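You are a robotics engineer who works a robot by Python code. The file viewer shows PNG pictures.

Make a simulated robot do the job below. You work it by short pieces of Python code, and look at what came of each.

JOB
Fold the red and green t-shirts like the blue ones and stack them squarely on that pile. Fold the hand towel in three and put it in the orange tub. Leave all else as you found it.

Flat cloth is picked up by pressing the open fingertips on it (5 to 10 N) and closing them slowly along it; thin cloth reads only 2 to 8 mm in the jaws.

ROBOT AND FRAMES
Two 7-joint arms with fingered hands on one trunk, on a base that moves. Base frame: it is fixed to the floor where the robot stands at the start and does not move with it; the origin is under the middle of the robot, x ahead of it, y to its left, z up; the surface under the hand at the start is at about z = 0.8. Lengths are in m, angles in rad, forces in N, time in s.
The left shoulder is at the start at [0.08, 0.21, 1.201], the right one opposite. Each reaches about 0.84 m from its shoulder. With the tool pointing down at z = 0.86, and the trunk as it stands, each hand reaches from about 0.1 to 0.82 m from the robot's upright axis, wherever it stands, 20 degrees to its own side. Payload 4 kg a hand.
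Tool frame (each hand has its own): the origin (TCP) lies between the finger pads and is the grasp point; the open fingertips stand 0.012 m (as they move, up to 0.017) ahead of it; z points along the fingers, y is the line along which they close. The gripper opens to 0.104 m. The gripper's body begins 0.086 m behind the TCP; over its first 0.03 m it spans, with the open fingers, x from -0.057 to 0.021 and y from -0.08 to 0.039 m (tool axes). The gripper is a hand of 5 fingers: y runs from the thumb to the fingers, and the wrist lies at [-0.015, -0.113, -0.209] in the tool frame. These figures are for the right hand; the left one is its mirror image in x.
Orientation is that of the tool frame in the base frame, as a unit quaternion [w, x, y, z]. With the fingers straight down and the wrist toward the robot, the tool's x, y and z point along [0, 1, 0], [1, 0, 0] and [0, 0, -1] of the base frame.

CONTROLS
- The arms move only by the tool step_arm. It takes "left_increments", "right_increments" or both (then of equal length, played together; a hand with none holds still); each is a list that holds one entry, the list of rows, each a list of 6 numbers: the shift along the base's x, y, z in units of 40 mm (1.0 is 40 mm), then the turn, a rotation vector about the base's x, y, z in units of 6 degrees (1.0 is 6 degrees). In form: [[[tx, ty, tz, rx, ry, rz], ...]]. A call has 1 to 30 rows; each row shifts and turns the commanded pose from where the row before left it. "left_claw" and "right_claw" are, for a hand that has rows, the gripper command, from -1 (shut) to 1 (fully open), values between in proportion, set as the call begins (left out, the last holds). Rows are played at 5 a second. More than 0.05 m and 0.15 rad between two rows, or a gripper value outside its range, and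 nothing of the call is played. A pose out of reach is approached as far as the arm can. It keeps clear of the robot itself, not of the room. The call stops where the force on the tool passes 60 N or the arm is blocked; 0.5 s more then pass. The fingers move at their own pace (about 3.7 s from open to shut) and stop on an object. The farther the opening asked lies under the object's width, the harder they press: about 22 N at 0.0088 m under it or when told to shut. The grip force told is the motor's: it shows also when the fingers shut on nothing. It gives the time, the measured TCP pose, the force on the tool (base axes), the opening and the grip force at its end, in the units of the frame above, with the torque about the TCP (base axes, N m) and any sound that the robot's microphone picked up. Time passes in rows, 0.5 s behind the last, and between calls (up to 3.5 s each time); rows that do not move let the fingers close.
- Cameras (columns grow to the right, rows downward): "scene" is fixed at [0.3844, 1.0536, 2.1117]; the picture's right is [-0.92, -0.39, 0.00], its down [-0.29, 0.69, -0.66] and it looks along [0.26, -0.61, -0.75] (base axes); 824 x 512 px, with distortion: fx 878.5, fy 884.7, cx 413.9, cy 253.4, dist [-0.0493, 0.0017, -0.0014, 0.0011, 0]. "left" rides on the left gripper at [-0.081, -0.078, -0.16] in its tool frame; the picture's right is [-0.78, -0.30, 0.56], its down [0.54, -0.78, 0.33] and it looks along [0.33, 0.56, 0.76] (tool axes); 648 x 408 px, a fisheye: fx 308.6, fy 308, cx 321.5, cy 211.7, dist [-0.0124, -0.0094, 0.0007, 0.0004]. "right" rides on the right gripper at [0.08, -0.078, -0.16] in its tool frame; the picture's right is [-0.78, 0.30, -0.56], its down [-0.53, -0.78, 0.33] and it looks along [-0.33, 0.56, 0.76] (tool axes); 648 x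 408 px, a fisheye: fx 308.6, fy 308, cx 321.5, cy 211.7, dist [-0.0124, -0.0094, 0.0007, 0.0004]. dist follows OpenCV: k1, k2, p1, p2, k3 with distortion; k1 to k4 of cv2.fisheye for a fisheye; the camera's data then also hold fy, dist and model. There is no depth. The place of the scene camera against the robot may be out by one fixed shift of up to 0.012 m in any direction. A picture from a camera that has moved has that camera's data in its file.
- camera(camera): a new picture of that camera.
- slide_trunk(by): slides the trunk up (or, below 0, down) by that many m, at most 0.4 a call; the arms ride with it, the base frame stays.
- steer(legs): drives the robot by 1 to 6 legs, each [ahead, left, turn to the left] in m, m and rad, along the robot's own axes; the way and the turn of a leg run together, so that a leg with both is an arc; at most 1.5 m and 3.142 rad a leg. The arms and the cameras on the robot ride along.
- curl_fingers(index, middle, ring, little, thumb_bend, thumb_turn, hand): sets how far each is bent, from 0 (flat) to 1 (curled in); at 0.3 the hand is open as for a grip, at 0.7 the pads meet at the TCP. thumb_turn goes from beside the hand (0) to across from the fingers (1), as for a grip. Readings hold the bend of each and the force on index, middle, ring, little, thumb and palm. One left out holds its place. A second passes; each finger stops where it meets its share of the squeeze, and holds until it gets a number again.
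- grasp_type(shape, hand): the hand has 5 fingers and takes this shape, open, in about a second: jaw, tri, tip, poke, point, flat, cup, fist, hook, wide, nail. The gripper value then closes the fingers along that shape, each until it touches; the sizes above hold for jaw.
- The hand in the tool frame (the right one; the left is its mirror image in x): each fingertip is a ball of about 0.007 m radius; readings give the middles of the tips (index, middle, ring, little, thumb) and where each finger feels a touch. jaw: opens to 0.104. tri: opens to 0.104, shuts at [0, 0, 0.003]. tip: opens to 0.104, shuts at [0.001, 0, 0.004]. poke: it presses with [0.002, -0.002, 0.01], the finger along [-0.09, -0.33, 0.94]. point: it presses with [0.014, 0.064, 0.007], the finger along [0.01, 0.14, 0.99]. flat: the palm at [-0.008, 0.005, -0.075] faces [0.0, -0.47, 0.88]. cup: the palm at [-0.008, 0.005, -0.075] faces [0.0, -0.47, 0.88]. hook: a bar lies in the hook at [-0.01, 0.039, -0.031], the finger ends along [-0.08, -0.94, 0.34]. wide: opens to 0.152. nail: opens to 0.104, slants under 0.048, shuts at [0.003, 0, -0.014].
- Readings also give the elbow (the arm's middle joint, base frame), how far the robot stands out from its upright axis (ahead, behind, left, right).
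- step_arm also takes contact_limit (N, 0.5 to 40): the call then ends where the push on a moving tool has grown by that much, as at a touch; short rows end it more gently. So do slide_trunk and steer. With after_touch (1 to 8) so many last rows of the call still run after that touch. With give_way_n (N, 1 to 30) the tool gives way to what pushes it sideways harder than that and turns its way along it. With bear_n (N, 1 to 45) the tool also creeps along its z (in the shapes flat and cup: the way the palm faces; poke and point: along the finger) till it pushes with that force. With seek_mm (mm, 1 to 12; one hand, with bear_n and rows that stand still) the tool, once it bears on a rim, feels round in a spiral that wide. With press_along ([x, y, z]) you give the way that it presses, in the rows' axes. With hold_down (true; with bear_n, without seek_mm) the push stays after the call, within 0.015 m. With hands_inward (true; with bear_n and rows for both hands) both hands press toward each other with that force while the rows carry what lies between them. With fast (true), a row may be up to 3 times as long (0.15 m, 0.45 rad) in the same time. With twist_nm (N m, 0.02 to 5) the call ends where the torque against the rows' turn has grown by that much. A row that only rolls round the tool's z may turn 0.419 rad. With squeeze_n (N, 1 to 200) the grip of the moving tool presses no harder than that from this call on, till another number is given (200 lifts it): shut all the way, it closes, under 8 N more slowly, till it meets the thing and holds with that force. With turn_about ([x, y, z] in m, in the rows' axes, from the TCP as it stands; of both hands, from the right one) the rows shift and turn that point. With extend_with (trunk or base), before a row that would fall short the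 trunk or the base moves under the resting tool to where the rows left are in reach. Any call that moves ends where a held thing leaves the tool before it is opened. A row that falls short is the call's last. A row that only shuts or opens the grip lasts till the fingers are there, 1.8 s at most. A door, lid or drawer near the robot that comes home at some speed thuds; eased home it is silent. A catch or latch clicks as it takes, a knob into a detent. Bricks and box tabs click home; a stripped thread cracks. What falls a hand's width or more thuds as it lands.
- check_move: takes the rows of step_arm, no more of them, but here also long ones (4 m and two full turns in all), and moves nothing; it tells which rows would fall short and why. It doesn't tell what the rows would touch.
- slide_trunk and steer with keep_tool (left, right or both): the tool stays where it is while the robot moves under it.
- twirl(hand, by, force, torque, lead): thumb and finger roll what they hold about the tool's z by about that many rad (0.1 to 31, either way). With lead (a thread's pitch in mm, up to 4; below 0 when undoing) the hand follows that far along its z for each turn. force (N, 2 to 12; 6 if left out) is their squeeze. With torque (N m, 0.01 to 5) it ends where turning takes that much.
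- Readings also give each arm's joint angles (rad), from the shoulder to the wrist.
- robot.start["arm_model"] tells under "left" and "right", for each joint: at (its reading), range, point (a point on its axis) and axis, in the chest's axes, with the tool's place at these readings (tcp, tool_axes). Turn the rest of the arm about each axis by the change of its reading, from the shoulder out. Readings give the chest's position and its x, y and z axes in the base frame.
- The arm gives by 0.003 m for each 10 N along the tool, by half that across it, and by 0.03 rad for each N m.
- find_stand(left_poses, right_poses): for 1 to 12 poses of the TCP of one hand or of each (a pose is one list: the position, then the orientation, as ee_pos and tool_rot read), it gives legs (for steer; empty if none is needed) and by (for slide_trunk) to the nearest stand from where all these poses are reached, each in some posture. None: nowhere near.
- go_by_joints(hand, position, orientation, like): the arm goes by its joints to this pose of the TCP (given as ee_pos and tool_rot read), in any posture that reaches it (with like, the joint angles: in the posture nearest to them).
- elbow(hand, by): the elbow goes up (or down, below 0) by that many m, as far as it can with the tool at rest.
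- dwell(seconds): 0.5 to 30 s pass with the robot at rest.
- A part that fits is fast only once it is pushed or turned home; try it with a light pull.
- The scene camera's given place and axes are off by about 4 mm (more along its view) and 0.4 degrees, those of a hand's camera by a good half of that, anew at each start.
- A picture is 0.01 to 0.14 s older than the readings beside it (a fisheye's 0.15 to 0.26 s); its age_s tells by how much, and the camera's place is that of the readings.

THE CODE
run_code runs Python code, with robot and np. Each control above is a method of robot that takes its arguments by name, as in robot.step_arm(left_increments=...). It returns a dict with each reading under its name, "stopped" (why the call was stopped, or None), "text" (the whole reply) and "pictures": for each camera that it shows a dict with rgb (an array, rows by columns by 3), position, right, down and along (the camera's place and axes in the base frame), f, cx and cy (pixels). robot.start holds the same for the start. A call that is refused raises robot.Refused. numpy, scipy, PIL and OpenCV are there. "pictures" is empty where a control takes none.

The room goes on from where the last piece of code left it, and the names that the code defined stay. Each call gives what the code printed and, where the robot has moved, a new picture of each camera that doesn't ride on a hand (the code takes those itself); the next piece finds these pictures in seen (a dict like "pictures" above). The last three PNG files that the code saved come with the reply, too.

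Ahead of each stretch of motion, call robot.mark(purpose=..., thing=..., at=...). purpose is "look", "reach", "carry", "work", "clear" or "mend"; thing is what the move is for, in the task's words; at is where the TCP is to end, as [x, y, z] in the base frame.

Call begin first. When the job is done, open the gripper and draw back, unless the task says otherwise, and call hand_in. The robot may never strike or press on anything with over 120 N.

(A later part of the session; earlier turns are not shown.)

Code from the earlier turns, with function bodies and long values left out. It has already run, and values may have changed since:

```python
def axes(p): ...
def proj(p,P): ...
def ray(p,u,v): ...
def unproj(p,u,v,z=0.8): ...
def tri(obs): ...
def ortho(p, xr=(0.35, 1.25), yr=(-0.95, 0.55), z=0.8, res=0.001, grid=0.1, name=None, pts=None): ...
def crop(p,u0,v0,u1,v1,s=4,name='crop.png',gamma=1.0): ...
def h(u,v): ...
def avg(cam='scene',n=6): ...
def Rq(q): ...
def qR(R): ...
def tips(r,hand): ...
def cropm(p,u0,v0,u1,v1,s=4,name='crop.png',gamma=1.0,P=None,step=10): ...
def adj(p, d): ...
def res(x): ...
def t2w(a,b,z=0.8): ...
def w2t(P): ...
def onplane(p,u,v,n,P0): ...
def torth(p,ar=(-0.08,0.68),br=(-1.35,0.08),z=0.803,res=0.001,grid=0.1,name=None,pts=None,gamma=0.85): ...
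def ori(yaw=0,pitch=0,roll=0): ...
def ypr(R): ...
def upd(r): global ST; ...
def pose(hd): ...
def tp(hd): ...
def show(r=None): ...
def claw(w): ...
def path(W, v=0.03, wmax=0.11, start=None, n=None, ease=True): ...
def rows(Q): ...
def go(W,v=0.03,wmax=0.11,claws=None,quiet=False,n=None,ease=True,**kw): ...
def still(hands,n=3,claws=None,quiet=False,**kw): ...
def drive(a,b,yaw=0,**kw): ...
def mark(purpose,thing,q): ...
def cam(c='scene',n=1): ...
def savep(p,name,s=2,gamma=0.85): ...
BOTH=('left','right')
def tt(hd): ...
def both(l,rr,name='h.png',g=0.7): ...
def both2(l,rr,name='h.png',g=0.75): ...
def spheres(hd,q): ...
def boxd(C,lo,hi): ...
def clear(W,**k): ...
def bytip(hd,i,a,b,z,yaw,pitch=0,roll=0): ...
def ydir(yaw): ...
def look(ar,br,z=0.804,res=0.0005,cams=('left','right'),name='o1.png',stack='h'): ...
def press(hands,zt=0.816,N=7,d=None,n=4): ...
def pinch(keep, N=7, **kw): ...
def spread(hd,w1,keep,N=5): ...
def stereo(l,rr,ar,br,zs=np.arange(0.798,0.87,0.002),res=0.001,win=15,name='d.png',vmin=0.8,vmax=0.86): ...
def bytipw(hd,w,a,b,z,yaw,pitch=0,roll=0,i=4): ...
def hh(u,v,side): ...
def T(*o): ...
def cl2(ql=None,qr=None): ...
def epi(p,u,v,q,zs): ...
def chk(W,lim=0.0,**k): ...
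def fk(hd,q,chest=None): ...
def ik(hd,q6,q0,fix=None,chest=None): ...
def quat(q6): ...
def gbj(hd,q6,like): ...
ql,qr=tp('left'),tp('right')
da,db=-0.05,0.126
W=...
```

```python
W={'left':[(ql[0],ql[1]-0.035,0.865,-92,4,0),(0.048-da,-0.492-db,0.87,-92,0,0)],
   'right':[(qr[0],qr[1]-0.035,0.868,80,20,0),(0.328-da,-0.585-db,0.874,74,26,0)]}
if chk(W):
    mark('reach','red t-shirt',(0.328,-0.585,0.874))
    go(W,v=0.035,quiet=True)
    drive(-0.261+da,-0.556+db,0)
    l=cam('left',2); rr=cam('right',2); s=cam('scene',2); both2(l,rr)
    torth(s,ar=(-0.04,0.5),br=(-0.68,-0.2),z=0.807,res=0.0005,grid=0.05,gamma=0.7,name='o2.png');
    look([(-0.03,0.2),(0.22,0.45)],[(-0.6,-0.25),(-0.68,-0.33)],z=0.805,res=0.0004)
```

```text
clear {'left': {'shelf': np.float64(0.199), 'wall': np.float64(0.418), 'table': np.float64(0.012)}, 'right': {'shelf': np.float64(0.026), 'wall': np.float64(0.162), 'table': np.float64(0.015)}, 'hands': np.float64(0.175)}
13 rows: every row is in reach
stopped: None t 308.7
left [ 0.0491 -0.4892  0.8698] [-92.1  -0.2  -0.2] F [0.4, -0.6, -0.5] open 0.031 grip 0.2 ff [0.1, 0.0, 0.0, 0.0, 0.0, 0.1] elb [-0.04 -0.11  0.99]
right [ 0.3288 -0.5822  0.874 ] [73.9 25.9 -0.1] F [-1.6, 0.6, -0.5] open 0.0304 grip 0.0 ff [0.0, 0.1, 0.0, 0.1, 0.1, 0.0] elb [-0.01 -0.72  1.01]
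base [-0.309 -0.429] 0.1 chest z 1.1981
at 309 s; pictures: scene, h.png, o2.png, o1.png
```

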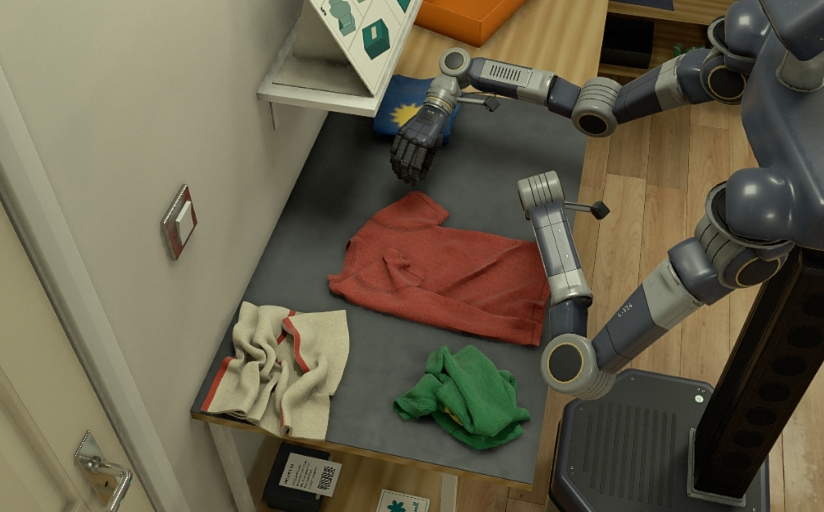

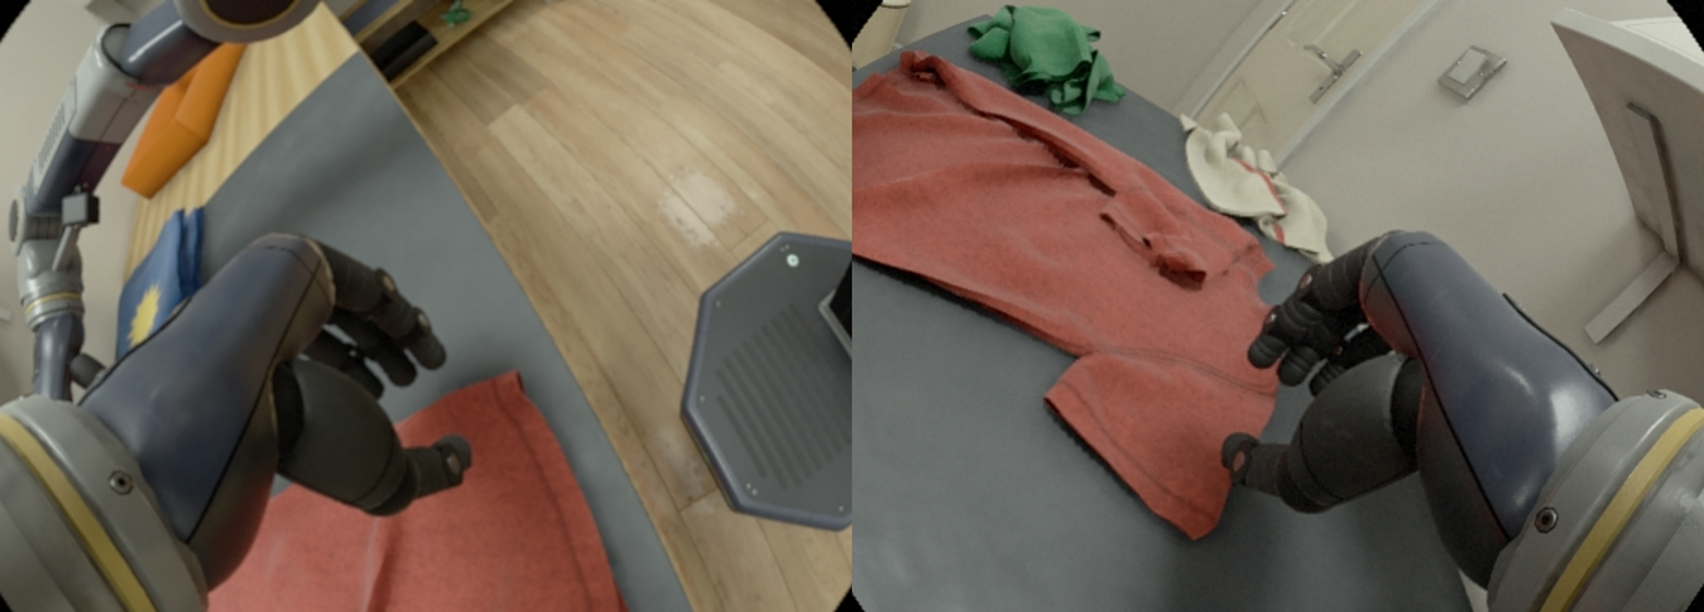

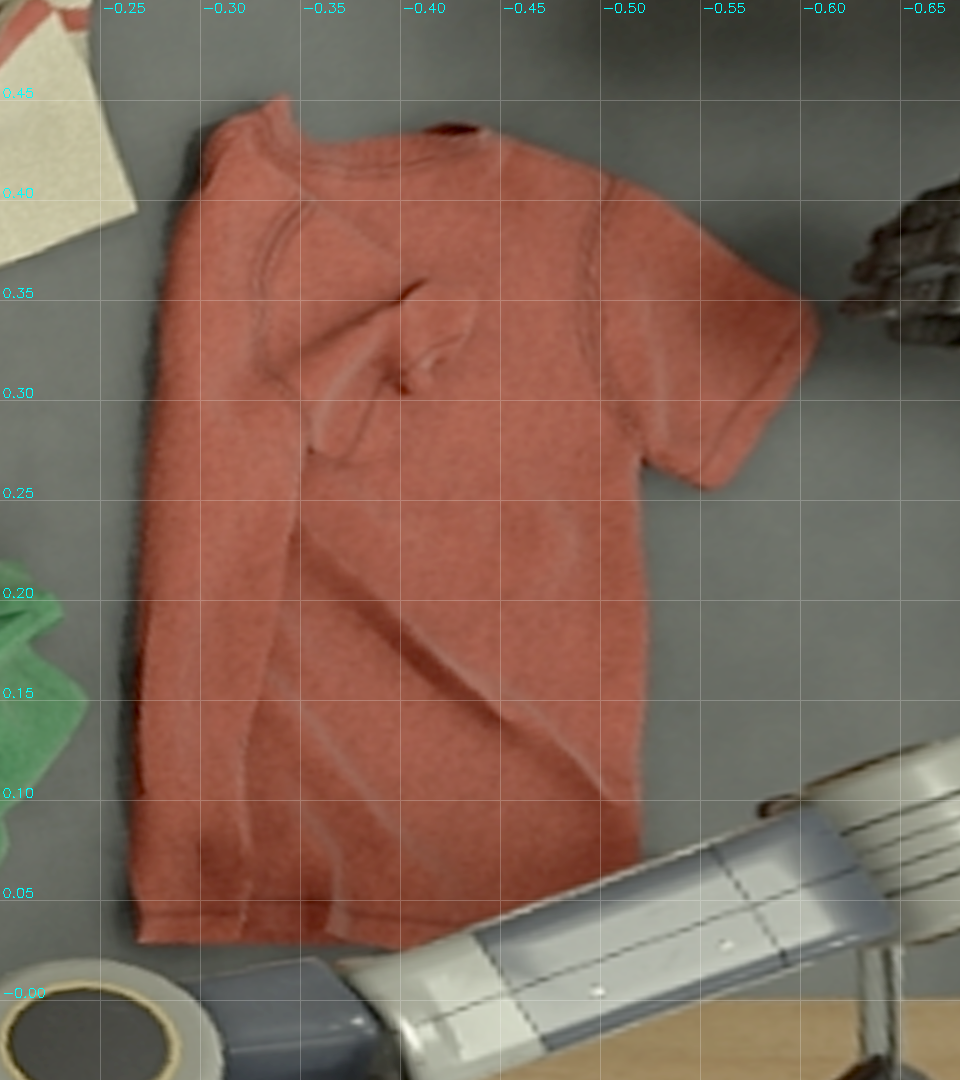

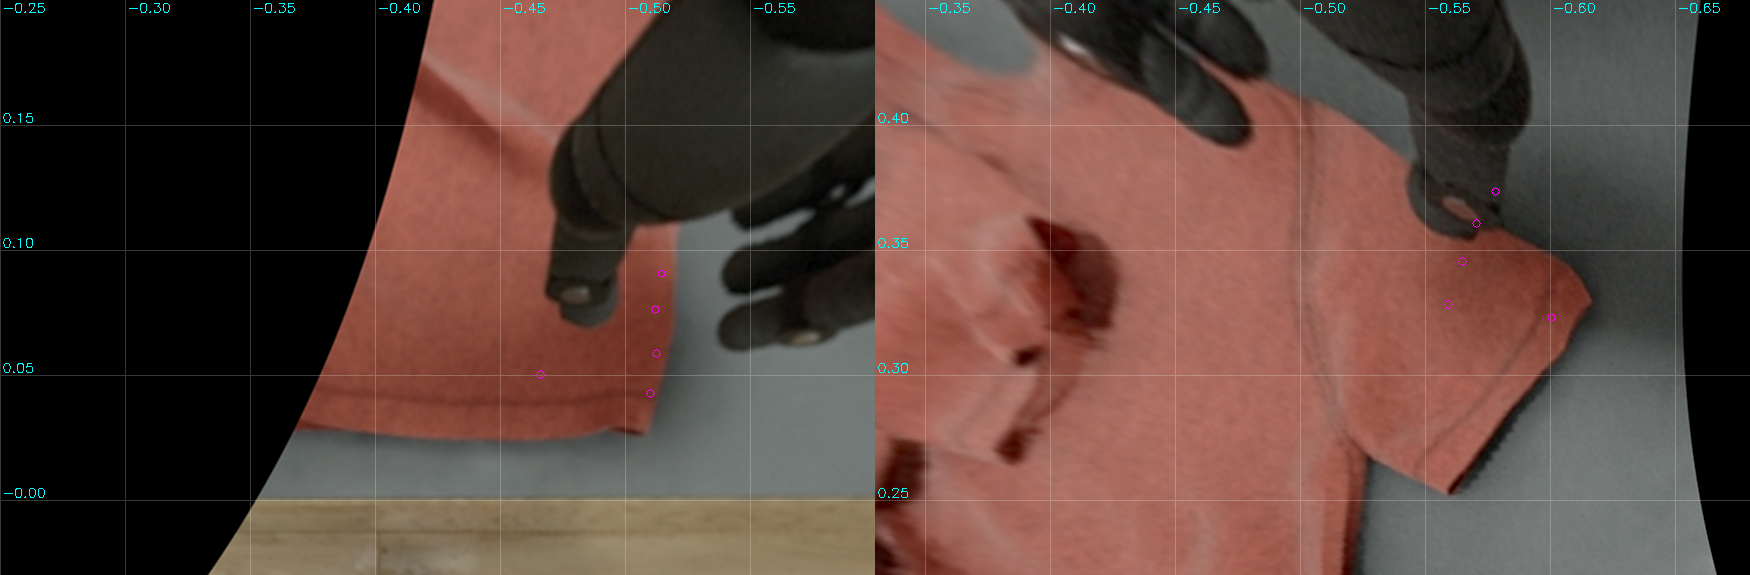

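```python
W={'left':[(0.047,-0.497,0.826,-94,0,0)],'right':[(0.324,-0.588,0.828,80,4,0)]}
if chk(W):
    mark('reach','red t-shirt',(0.324,-0.588,0.813))
    go(W,v=0.02,claws={'left':claw(0.024),'right':claw(0.03)},quiet=True)
    r=press(BOTH,zt=0.813,N=6); show(r); print(tt('left').round(3),tt('right').round(3))
    r=pinch({'left':-1,'right':+1},N=6)
    l=cam('left',2); rr=cam('right',2); both(l,rr)
```

```text
clear {'left': {'shelf': np.float64(0.262), 'wall': np.float64(0.465), 'table': np.float64(0.011)}, 'right': {'shelf': np.float64(0.027), 'wall': np.float64(0.211), 'table': np.float64(0.014)}, 'hands': np.float64(0.167)}
5 rows: every row is in reach
stopped: None t 311.9
left [ 0.0472 -0.497   0.8128] [-93.9  -0.1   0.3] F [-0.1, -0.8, 6.5] open 0.0242 grip 0.0 ff [0.0, 0.1, 0.1, 0.0, 0.0, 0.0] elb [-0.06 -0.12  0.97]
right [ 0.3241 -0.5878  0.8136] [80.1  3.7 -0.2] F [-0.8, 0.1, 4.0] open 0.0307 grip 0.0 ff [0.0, 0.0, 0.0, 0.1, 2.9, 0.1] elb [ 0.01 -0.71  1.03]
base [-0.309 -0.429] 0.1 chest z 1.1981
[[ 0.039 -0.515  0.809]
 [ 0.057 -0.516  0.808]
 [ 0.074 -0.519  0.814]
 [ 0.088 -0.522  0.825]
 [ 0.049 -0.477  0.809]] [[ 0.322 -0.564  0.811]
 [ 0.339 -0.568  0.811]
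 [ 0.355 -0.57   0.815]
 [ 0.369 -0.572  0.827]
 [ 0.32  -0.61   0.809]]
stopped: None t 314.0
left [ 0.0475 -0.4857  0.8134] [-93.9   0.1   0.3] F [0.3, -1.7, 6.6] open 0.0 grip 21.9 ff [0.1, 1.5, 0.0, 0.0, 0.1, 0.0] elb [-0.07 -0.11  0.97]
right [ 0.3269 -0.5725  0.8137] [80.1  3.8 -0.1] F [-0.4, -1.5, 6.7] open 0.0 grip 21.8 ff [0.0, 0.0, 0.0, 0.0, 0.0, 0.0] elb [ 0.02 -0.7   1.03]
base [-0.309 -0.429] 0.1 chest z 1.1981
at 314 s; pictures: scene, h.png
```

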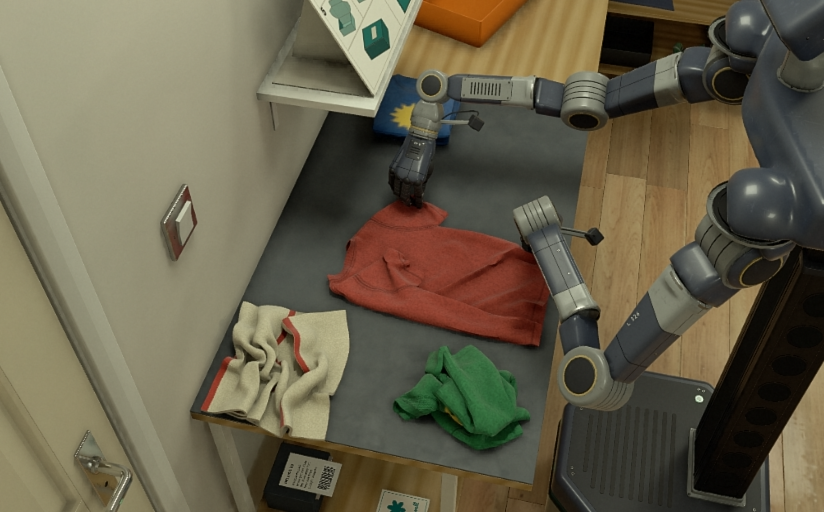

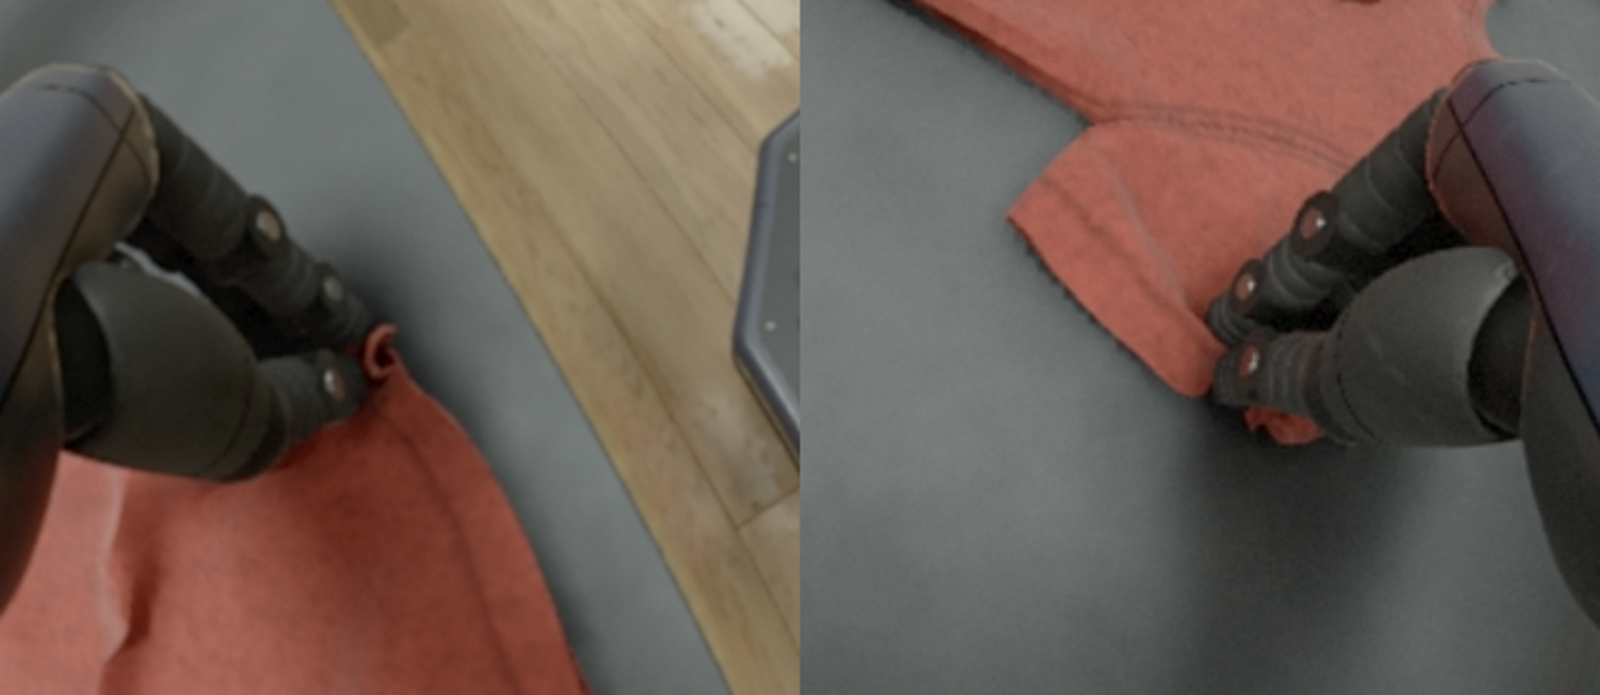

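```python
W={'left':[(0.048,-0.483,0.84,-93,-3,0),(0.048,-0.46,0.858,-92,-10,0),(0.048,-0.434,0.846,-91,-16,0),(0.048,-0.417,0.824,-90,-20,0)],
   'right':[(0.328,-0.553,0.872,77,20,0),(0.328,-0.475,0.912,76,34,0),(0.327,-0.40,0.886,80,42,0),(0.326,-0.357,0.838,82,44,0)]}
if chk(W,v=0.025):
    mark('work','red t-shirt',W['right'][-1])
    go(W,v=0.025)
    l=cam('left',2); rr=cam('right',2); s=cam('scene',2); both2(l,rr)
    torth(s,ar=(-0.04,0.5),br=(-0.68,-0.2),z=0.81,res=0.0005,grid=0.05,gamma=0.7,name='o2.png');
```

```text
clear {'left': {'shelf': np.float64(0.262), 'wall': np.float64(0.466), 'table': np.float64(-0.001)}, 'right': {'shelf': np.float64(0.033), 'wall': np.float64(0.209), 'table': np.float64(-0.001)}, 'hands': np.float64(0.096)}
14 rows: right hand would fall short: row 14 (row 14: joint 4 at its end (1 is at the shoulder); short by 0.019 m and 0.017 rad; the last pose is in reach with the trunk moved by -0.15 m; with extend_with the robot looks for a place from which the rows are in reach)
at 314 s; pictures: scene
```

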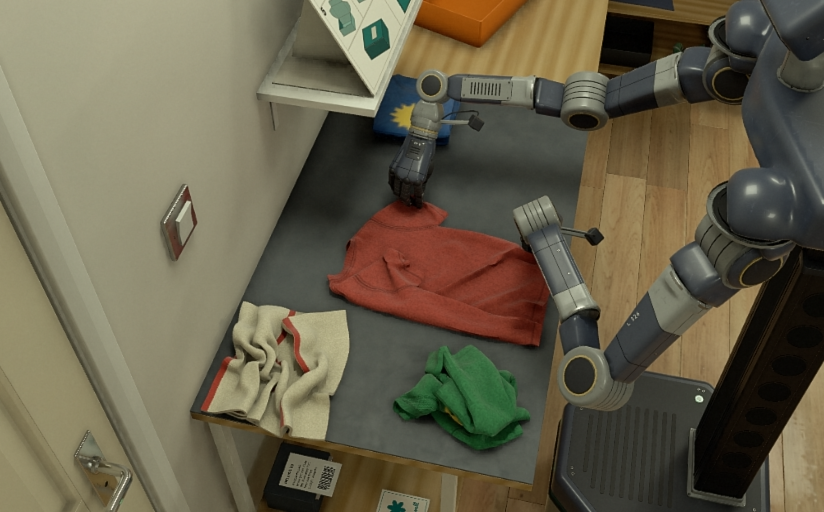

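```python
W={'left':[(0.048,-0.483,0.84,-93,-3,0),(0.048,-0.46,0.858,-92,-10,0),(0.048,-0.434,0.846,-91,-16,0),(0.048,-0.417,0.824,-90,-20,0)],
   'right':[(0.328,-0.553,0.872,76,20,0),(0.328,-0.475,0.912,73,32,0),(0.327,-0.40,0.886,70,38,-3),(0.326,-0.357,0.838,69,40,-6)]}
if chk(W,v=0.025):
    mark('work','red t-shirt',W['right'][-1])
    go(W,v=0.025)
    l=cam('left',2); rr=cam('right',2); s=cam('scene',2); both2(l,rr)
    torth(s,ar=(-0.04,0.5),br=(-0.68,-0.2),z=0.81,res=0.0005,grid=0.05,gamma=0.7,name='o2.png');
```

```text
clear {'left': {'shelf': np.float64(0.262), 'wall': np.float64(0.466), 'table': np.float64(-0.001)}, 'right': {'shelf': np.float64(0.034), 'wall': np.float64(0.209), 'table': np.float64(-0.001)}, 'hands': np.float64(0.039)}
14 rows: every row is in reach
stopped: None t 318.2
left [ 0.0481 -0.4171  0.8211] [-90.1 -20.2  -0.2] F [-0.7, 0.3, 1.1] open 0.0 grip 21.9 ff [0.0, 0.0, 0.0, 0.0, 0.0, 0.0] elb [-0.03 -0.1   1.  ]
right [ 0.3263 -0.3575  0.8355] [68.7 40.2 -5.9] F [0.3, 1.1, -0.5] open 0.0 grip 22.3 ff [0.1, 0.0, 0.0, 0.0, 0.1, 0.0] elb [-0.06 -0.62  0.95]
base [-0.309 -0.429] 0.1 chest z 1.198
at 318 s; pictures: scene, h.png, o2.png
```

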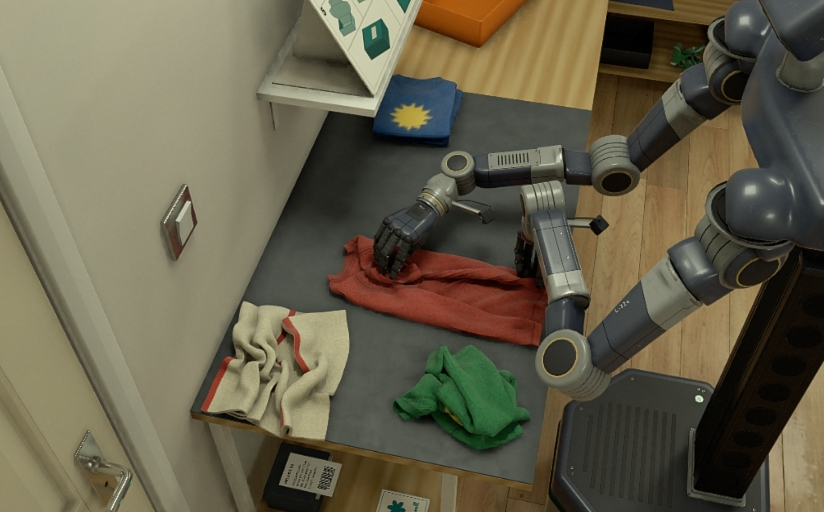

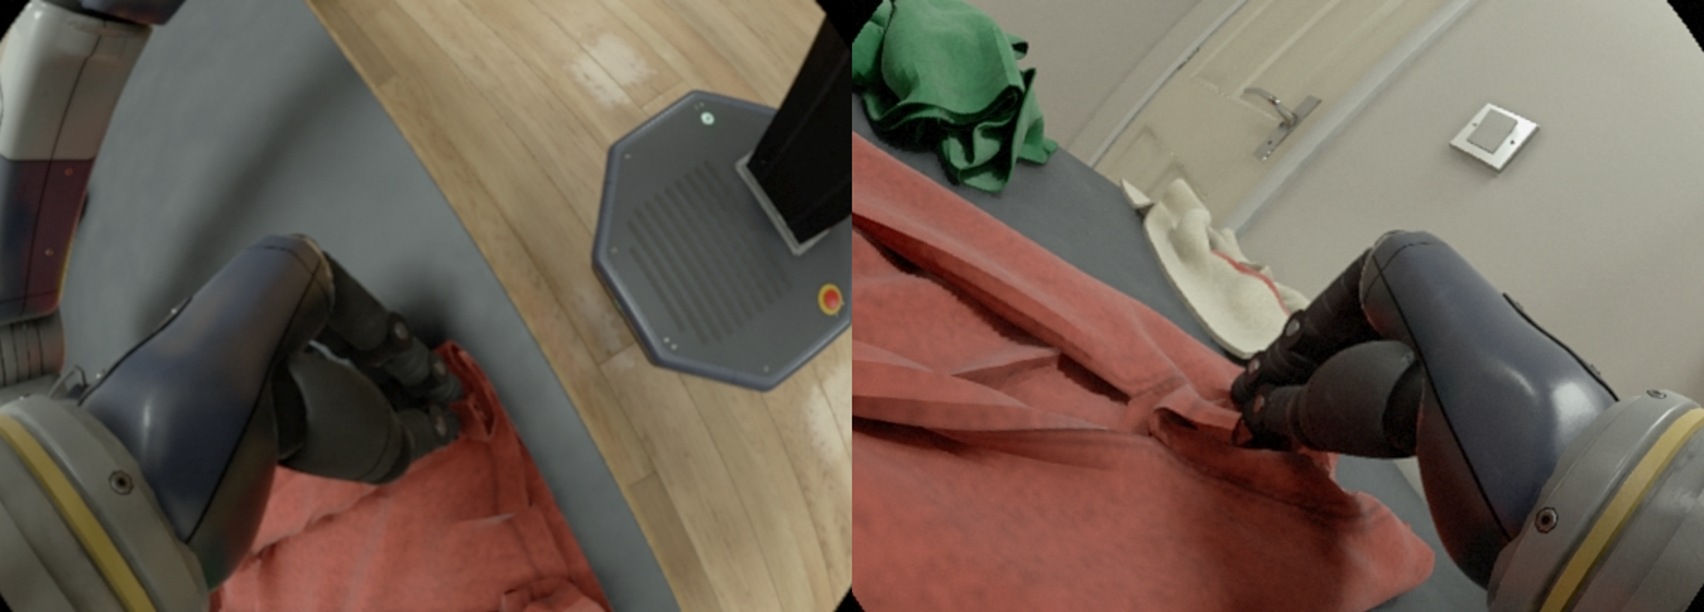

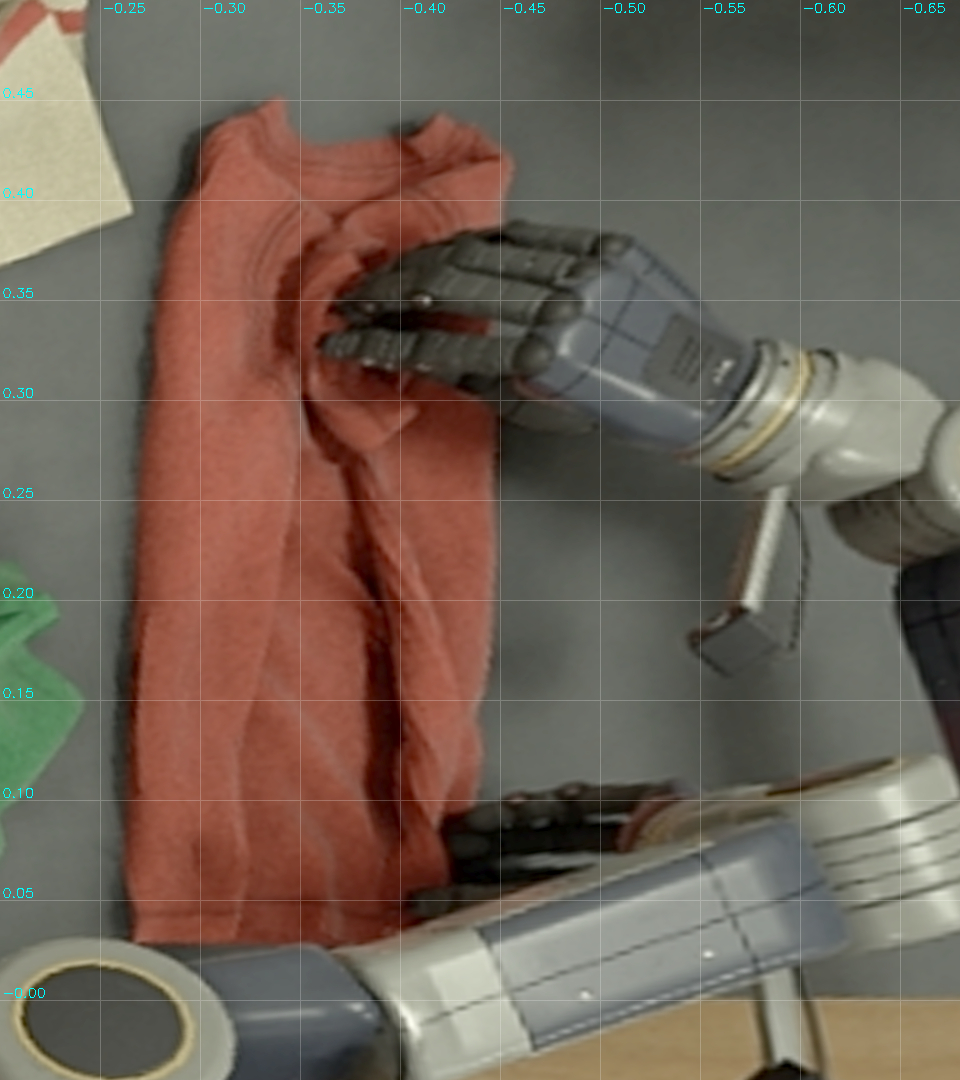

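```python
tr=tt('right')[4]; print(tt('left').round(3),tr)
W={'left':[(0.048,-0.398,0.829,-90,-20,0),(0.048,-0.368,0.831,-90,-20,0),(0.052,-0.352,0.875,-85,-12,0)],
   'right':[bytipw('right',0.03,tr[0],tr[1]+0.004,0.833,69,40,-6),bytipw('right',0.03,tr[0],tr[1]+0.034,0.833,68,40,-6),bytipw('right',0.03,tr[0],tr[1]+0.04,0.878,64,36,-4)]}
if chk(W,v=0.015):
    mark('clear','red t-shirt',W['right'][-1])
    go({h:W[h][:1] for h in W},n=5,ease=False,claws={'left':claw(0.03),'right':claw(0.03)},quiet=True)
    go({h:W[h][1:] for h in W},v=0.015)
    l=cam('left',2); rr=cam('right',2); s=cam('scene',2); both2(l,rr)
    torth(s,ar=(-0.04,0.5),br=(-0.68,-0.2),z=0.81,res=0.0005,grid=0.05,gamma=0.7,name='o2.png');
```

```text
[[ 0.041 -0.418  0.816]
 [ 0.058 -0.418  0.816]
 [ 0.076 -0.417  0.821]
 [ 0.09  -0.422  0.833]
 [ 0.049 -0.408  0.821]] [ 0.32789247 -0.35850293  0.82947877]
clear {'left': {'shelf': np.float64(0.267), 'wall': np.float64(0.471), 'table': np.float64(0.002)}, 'right': {'shelf': np.float64(0.105), 'wall': np.float64(0.215), 'table': np.float64(0.026)}, 'hands': np.float64(0.039)}
8 rows: every row is in reach
stopped: None t 322.0
left [ 0.0517 -0.352   0.8758] [-84.9 -12.4   0.2] F [-1.3, 0.7, -1.2] open 0.031 grip 0.0 ff [0.1, 0.0, 0.0, 0.0, 0.1, 0.0] elb [-0.08 -0.04  1.01]
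right [ 0.3342 -0.3045  0.8924] [63.6 36.3 -3.6] F [-0.4, -0.7, -0.5] open 0.0298 grip 0.0 ff [0.1, 0.0, 0.1, 0.0, 0.1, 0.1] elb [-0.04 -0.61  0.96]
base [-0.309 -0.429] 0.1 chest z 1.1979
at 322 s; pictures: scene, h.png, o2.png
```

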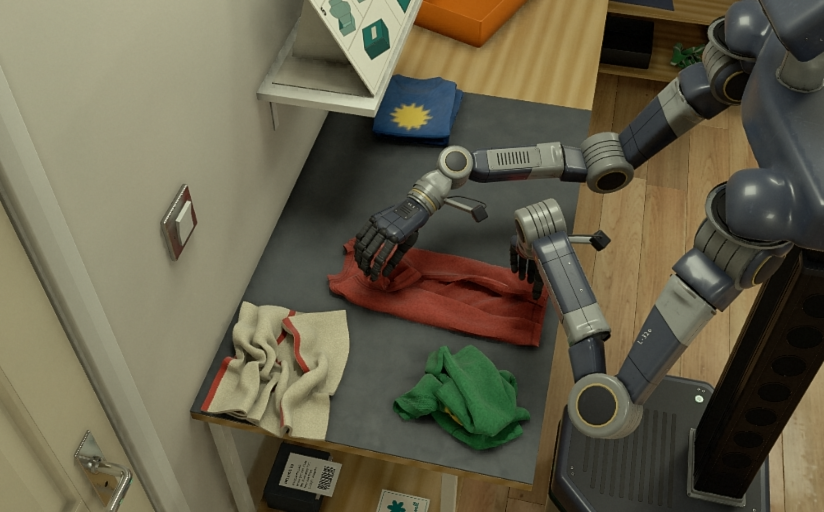

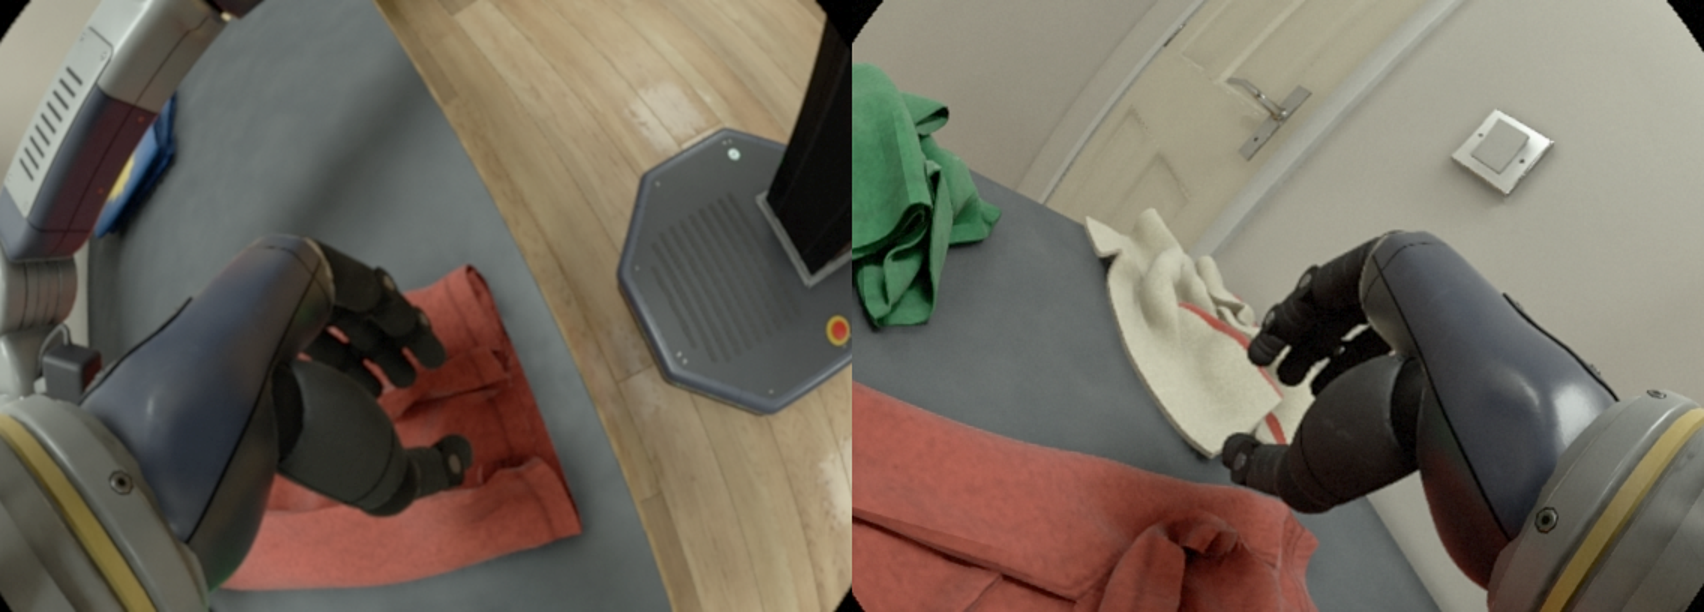

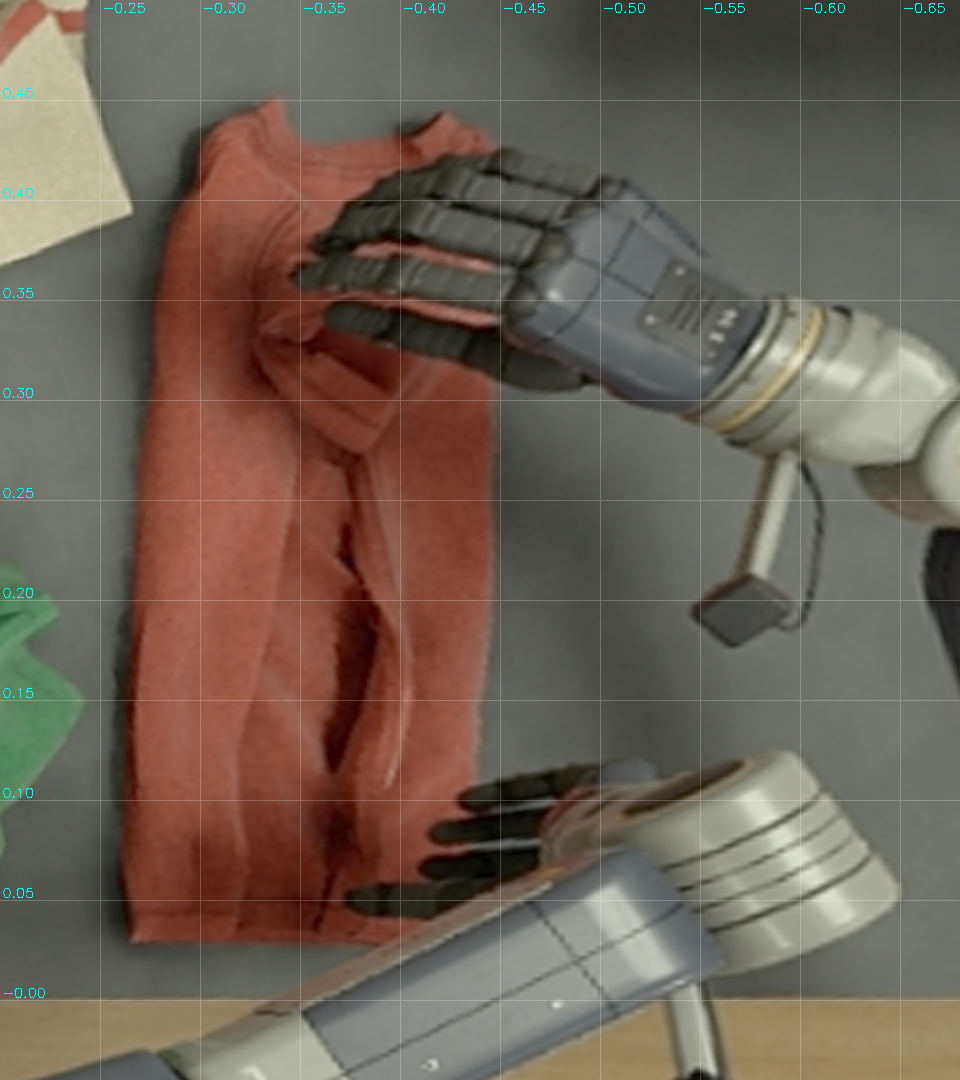

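```python
W={'left':[(0.22,-0.29,0.91,-55,0,-2),(0.405,-0.303,0.858,-25,10,-8)],
   'right':[(0.365,-0.41,0.905,42,24,2),(0.40,-0.432,0.858,25,10,8)]}
W2={'left':W['left']+[(0.405,-0.303,0.818,-25,6,-8),(0.37,-0.303,0.92,-25,4,-8),(0.23,-0.298,0.985,-25,-5,-8),(0.10,-0.292,0.92,-25,-15,-8),(0.045,-0.29,0.84,-25,-20,-8)],
    'right':W['right']+[(0.40,-0.432,0.818,25,6,8),(0.365,-0.43,0.92,25,4,8),(0.225,-0.425,0.985,25,-5,8),(0.10,-0.42,0.92,25,-15,8),(0.045,-0.417,0.84,25,-20,8)]}
chk(W2)
if chk(W):
    mark('reach','red t-shirt',W['right'][-1])
    go(W,v=0.035,claws={'left':claw(0.035),'right':claw(0.035)})
    l=cam('left',2); rr=cam('right',2); s=cam('scene',2); both2(l,rr)
    look((0.25,0.5),(-0.52,-0.22),z=0.818,res=0.0004)
```

```text
clear {'left': {'shelf': np.float64(0.166), 'wall': np.float64(0.125), 'table': np.float64(0.006)}, 'right': {'shelf': np.float64(0.029), 'wall': np.float64(0.13), 'table': np.float64(0.006)}, 'hands': np.float64(-0.023)}
36 rows: every row is in reach
clear {'left': {'shelf': np.float64(0.18), 'wall': np.float64(0.128), 'table': np.float64(0.042)}, 'right': {'shelf': np.float64(0.044), 'wall': np.float64(0.133), 'table': np.float64(0.042)}, 'hands': np.float64(0.034)}
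15 rows: every row is in reach
stopped: None t 325.1
left [ 0.4058 -0.3033  0.8571] [-25.    9.7  -8.3] F [0.0, -1.1, -0.2] open 0.035 grip 0.1 ff [0.0, 0.1, 0.1, 0.0, 0.1, 0.0] elb [ 0.   -0.11  1.04]
right [ 0.4003 -0.4315  0.858 ] [25.2  9.9  7.9] F [-1.3, 0.9, 0.6] open 0.0341 grip 0.1 ff [0.0, 0.1, 0.0, 0.0, 0.1, 0.1] elb [-0.   -0.62  1.  ]
base [-0.309 -0.429] 0.1 chest z 1.1974
at 325 s; pictures: scene, h.png, o1.png
```

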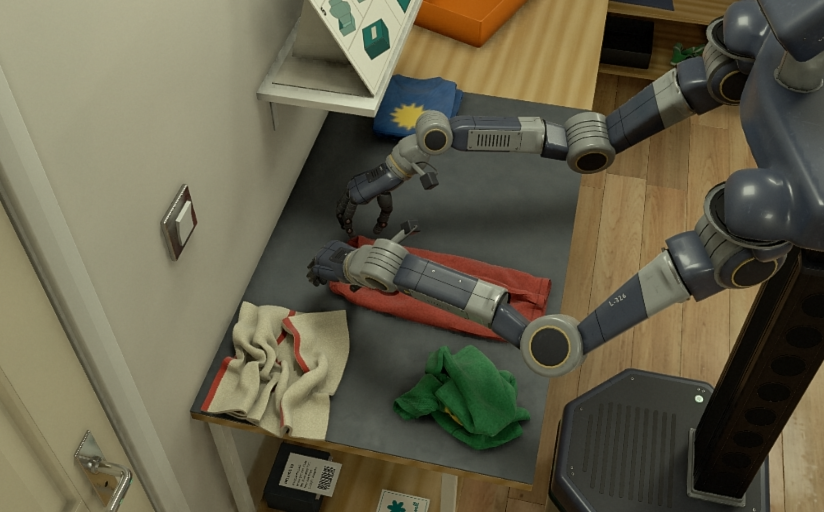

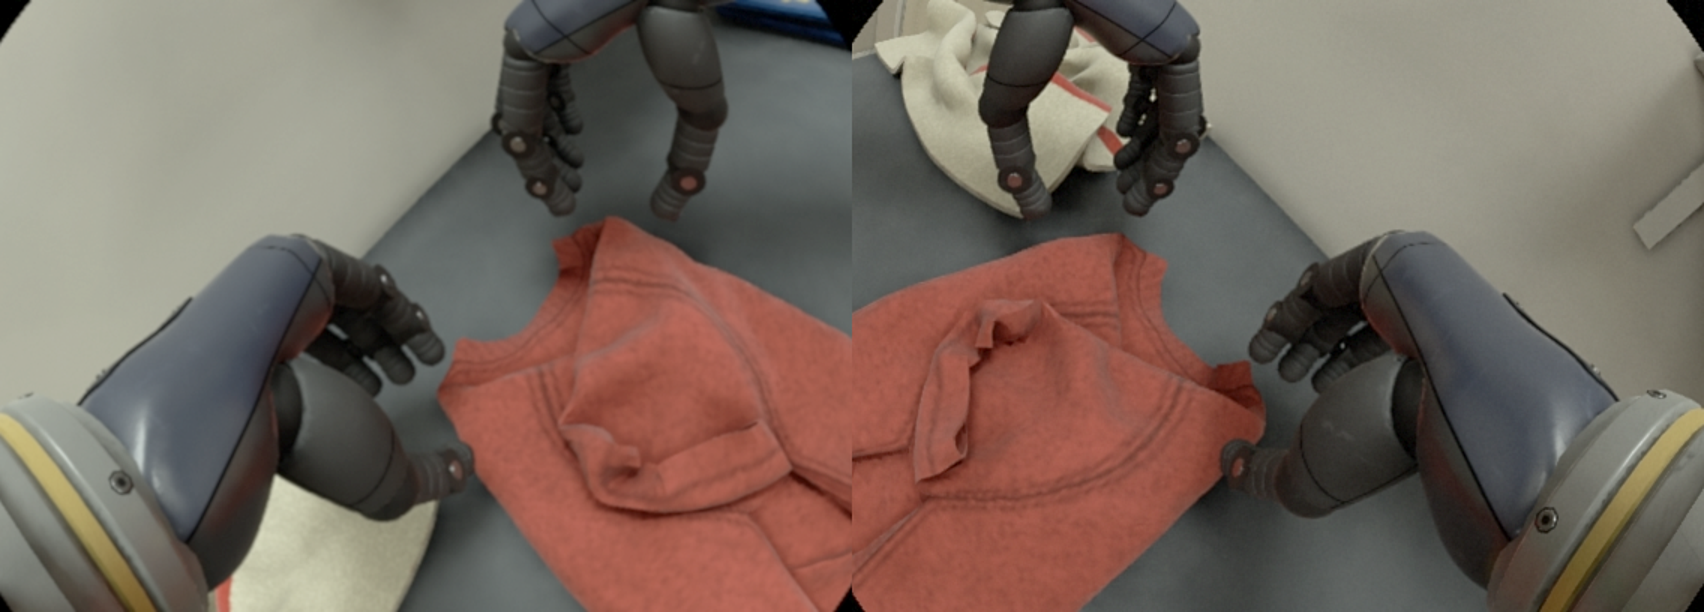

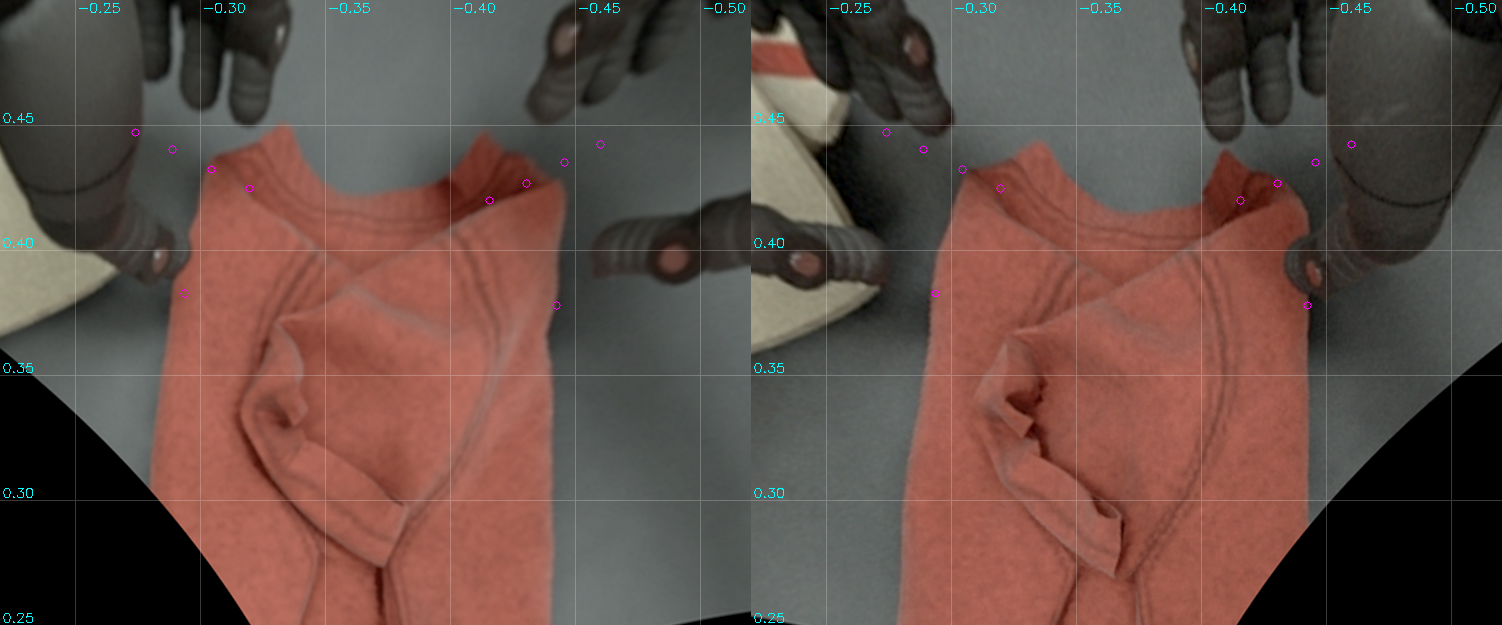

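```python
for y in(5,12,20):
  for p in(6,-10,-20):
    print(y,p,[float(cl2((0.4,-0.309,0.82,-y,p,-r_),(0.4,-0.428,0.82,y,p,r_))[4]) for r_ in(8,12,16,20)])
```

```text
5 6 [-0.036, -0.012, 0.013, 0.039]
5 -10 [-0.045, -0.021, 0.004, 0.03]
5 -20 [-0.051, -0.026, -0.002, 0.024]
12 6 [-0.011, 0.013, 0.038, 0.063]
12 -10 [-0.032, -0.008, 0.016, 0.041]
12 -20 [-0.045, -0.022, 0.002, 0.027]
20 6 [0.019, 0.042, 0.066, 0.09]
20 -10 [-0.015, 0.008, 0.031, 0.055]
20 -20 [-0.037, -0.015, 0.008, 0.031]
at 325 s; pictures: none, as the robot has not moved
```

```python
W={'left':[(0.406,-0.309,0.832,-19,5,-10)],'right':[(0.402,-0.428,0.832,19,5,10)]}
if chk(W):
    mark('reach','red t-shirt',(0.402,-0.428,0.816))
    go(W,v=0.02,quiet=True)
    r=press(BOTH,zt=0.816,N=7); show(r); print(tt('left').round(3),tt('right').round(3))
    r=pinch({'left':-1,'right':-1},N=7)
    l=cam('left',2); rr=cam('right',2); both2(l,rr)
```

```text
clear {'left': {'shelf': np.float64(0.165), 'wall': np.float64(0.123), 'table': np.float64(0.015)}, 'right': {'shelf': np.float64(0.043), 'wall': np.float64(0.127), 'table': np.float64(0.015)}, 'hands': np.float64(0.025)}
2 rows: every row is in reach
stopped: None t 327.5
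left [ 0.4059 -0.3102  0.8169] [-19.    5.4  -9.9] F [-0.1, -0.2, 9.6] open 0.0344 grip 0.0 ff [0.1, 0.0, 0.0, 0.0, 0.0, 0.0] elb [ 0.01 -0.13  1.03]
right [ 0.4031 -0.4269  0.8171] [19.   5.1  9.9] F [-0.6, -0.8, 7.5] open 0.0338 grip 0.1 ff [0.1, 0.1, 0.0, 0.0, 0.0, 0.1] elb [ 0.01 -0.61  1.01]
base [-0.309 -0.429] 0.1 chest z 1.1975
[[ 0.426 -0.324  0.816]
 [ 0.432 -0.308  0.814]
 [ 0.439 -0.292  0.815]
 [ 0.445 -0.277  0.825]
 [ 0.382 -0.302  0.811]] [[ 0.424 -0.413  0.816]
 [ 0.429 -0.428  0.813]
 [ 0.436 -0.445  0.814]
 [ 0.443 -0.46   0.825]
 [ 0.379 -0.435  0.812]]
stopped: None t 329.8
left [ 0.3895 -0.3049  0.8149] [-18.9   5.5  -9.8] F [-0.3, -1.0, 5.8] open 0.0 grip 22.0 ff [0.1, 0.1, 0.0, 0.0, 0.0, 0.1] elb [-0.01 -0.12  1.02]
right [ 0.3871 -0.4318  0.8159] [19.   5.4 10.1] F [-0.5, -0.8, 6.8] open 0.0 grip 22.4 ff [0.1, 0.0, 0.0, 0.1, 0.0, 0.0] elb [-0.01 -0.62  0.99]
base [-0.309 -0.429] 0.1 chest z 1.1975
at 330 s; pictures: scene, h.png
```

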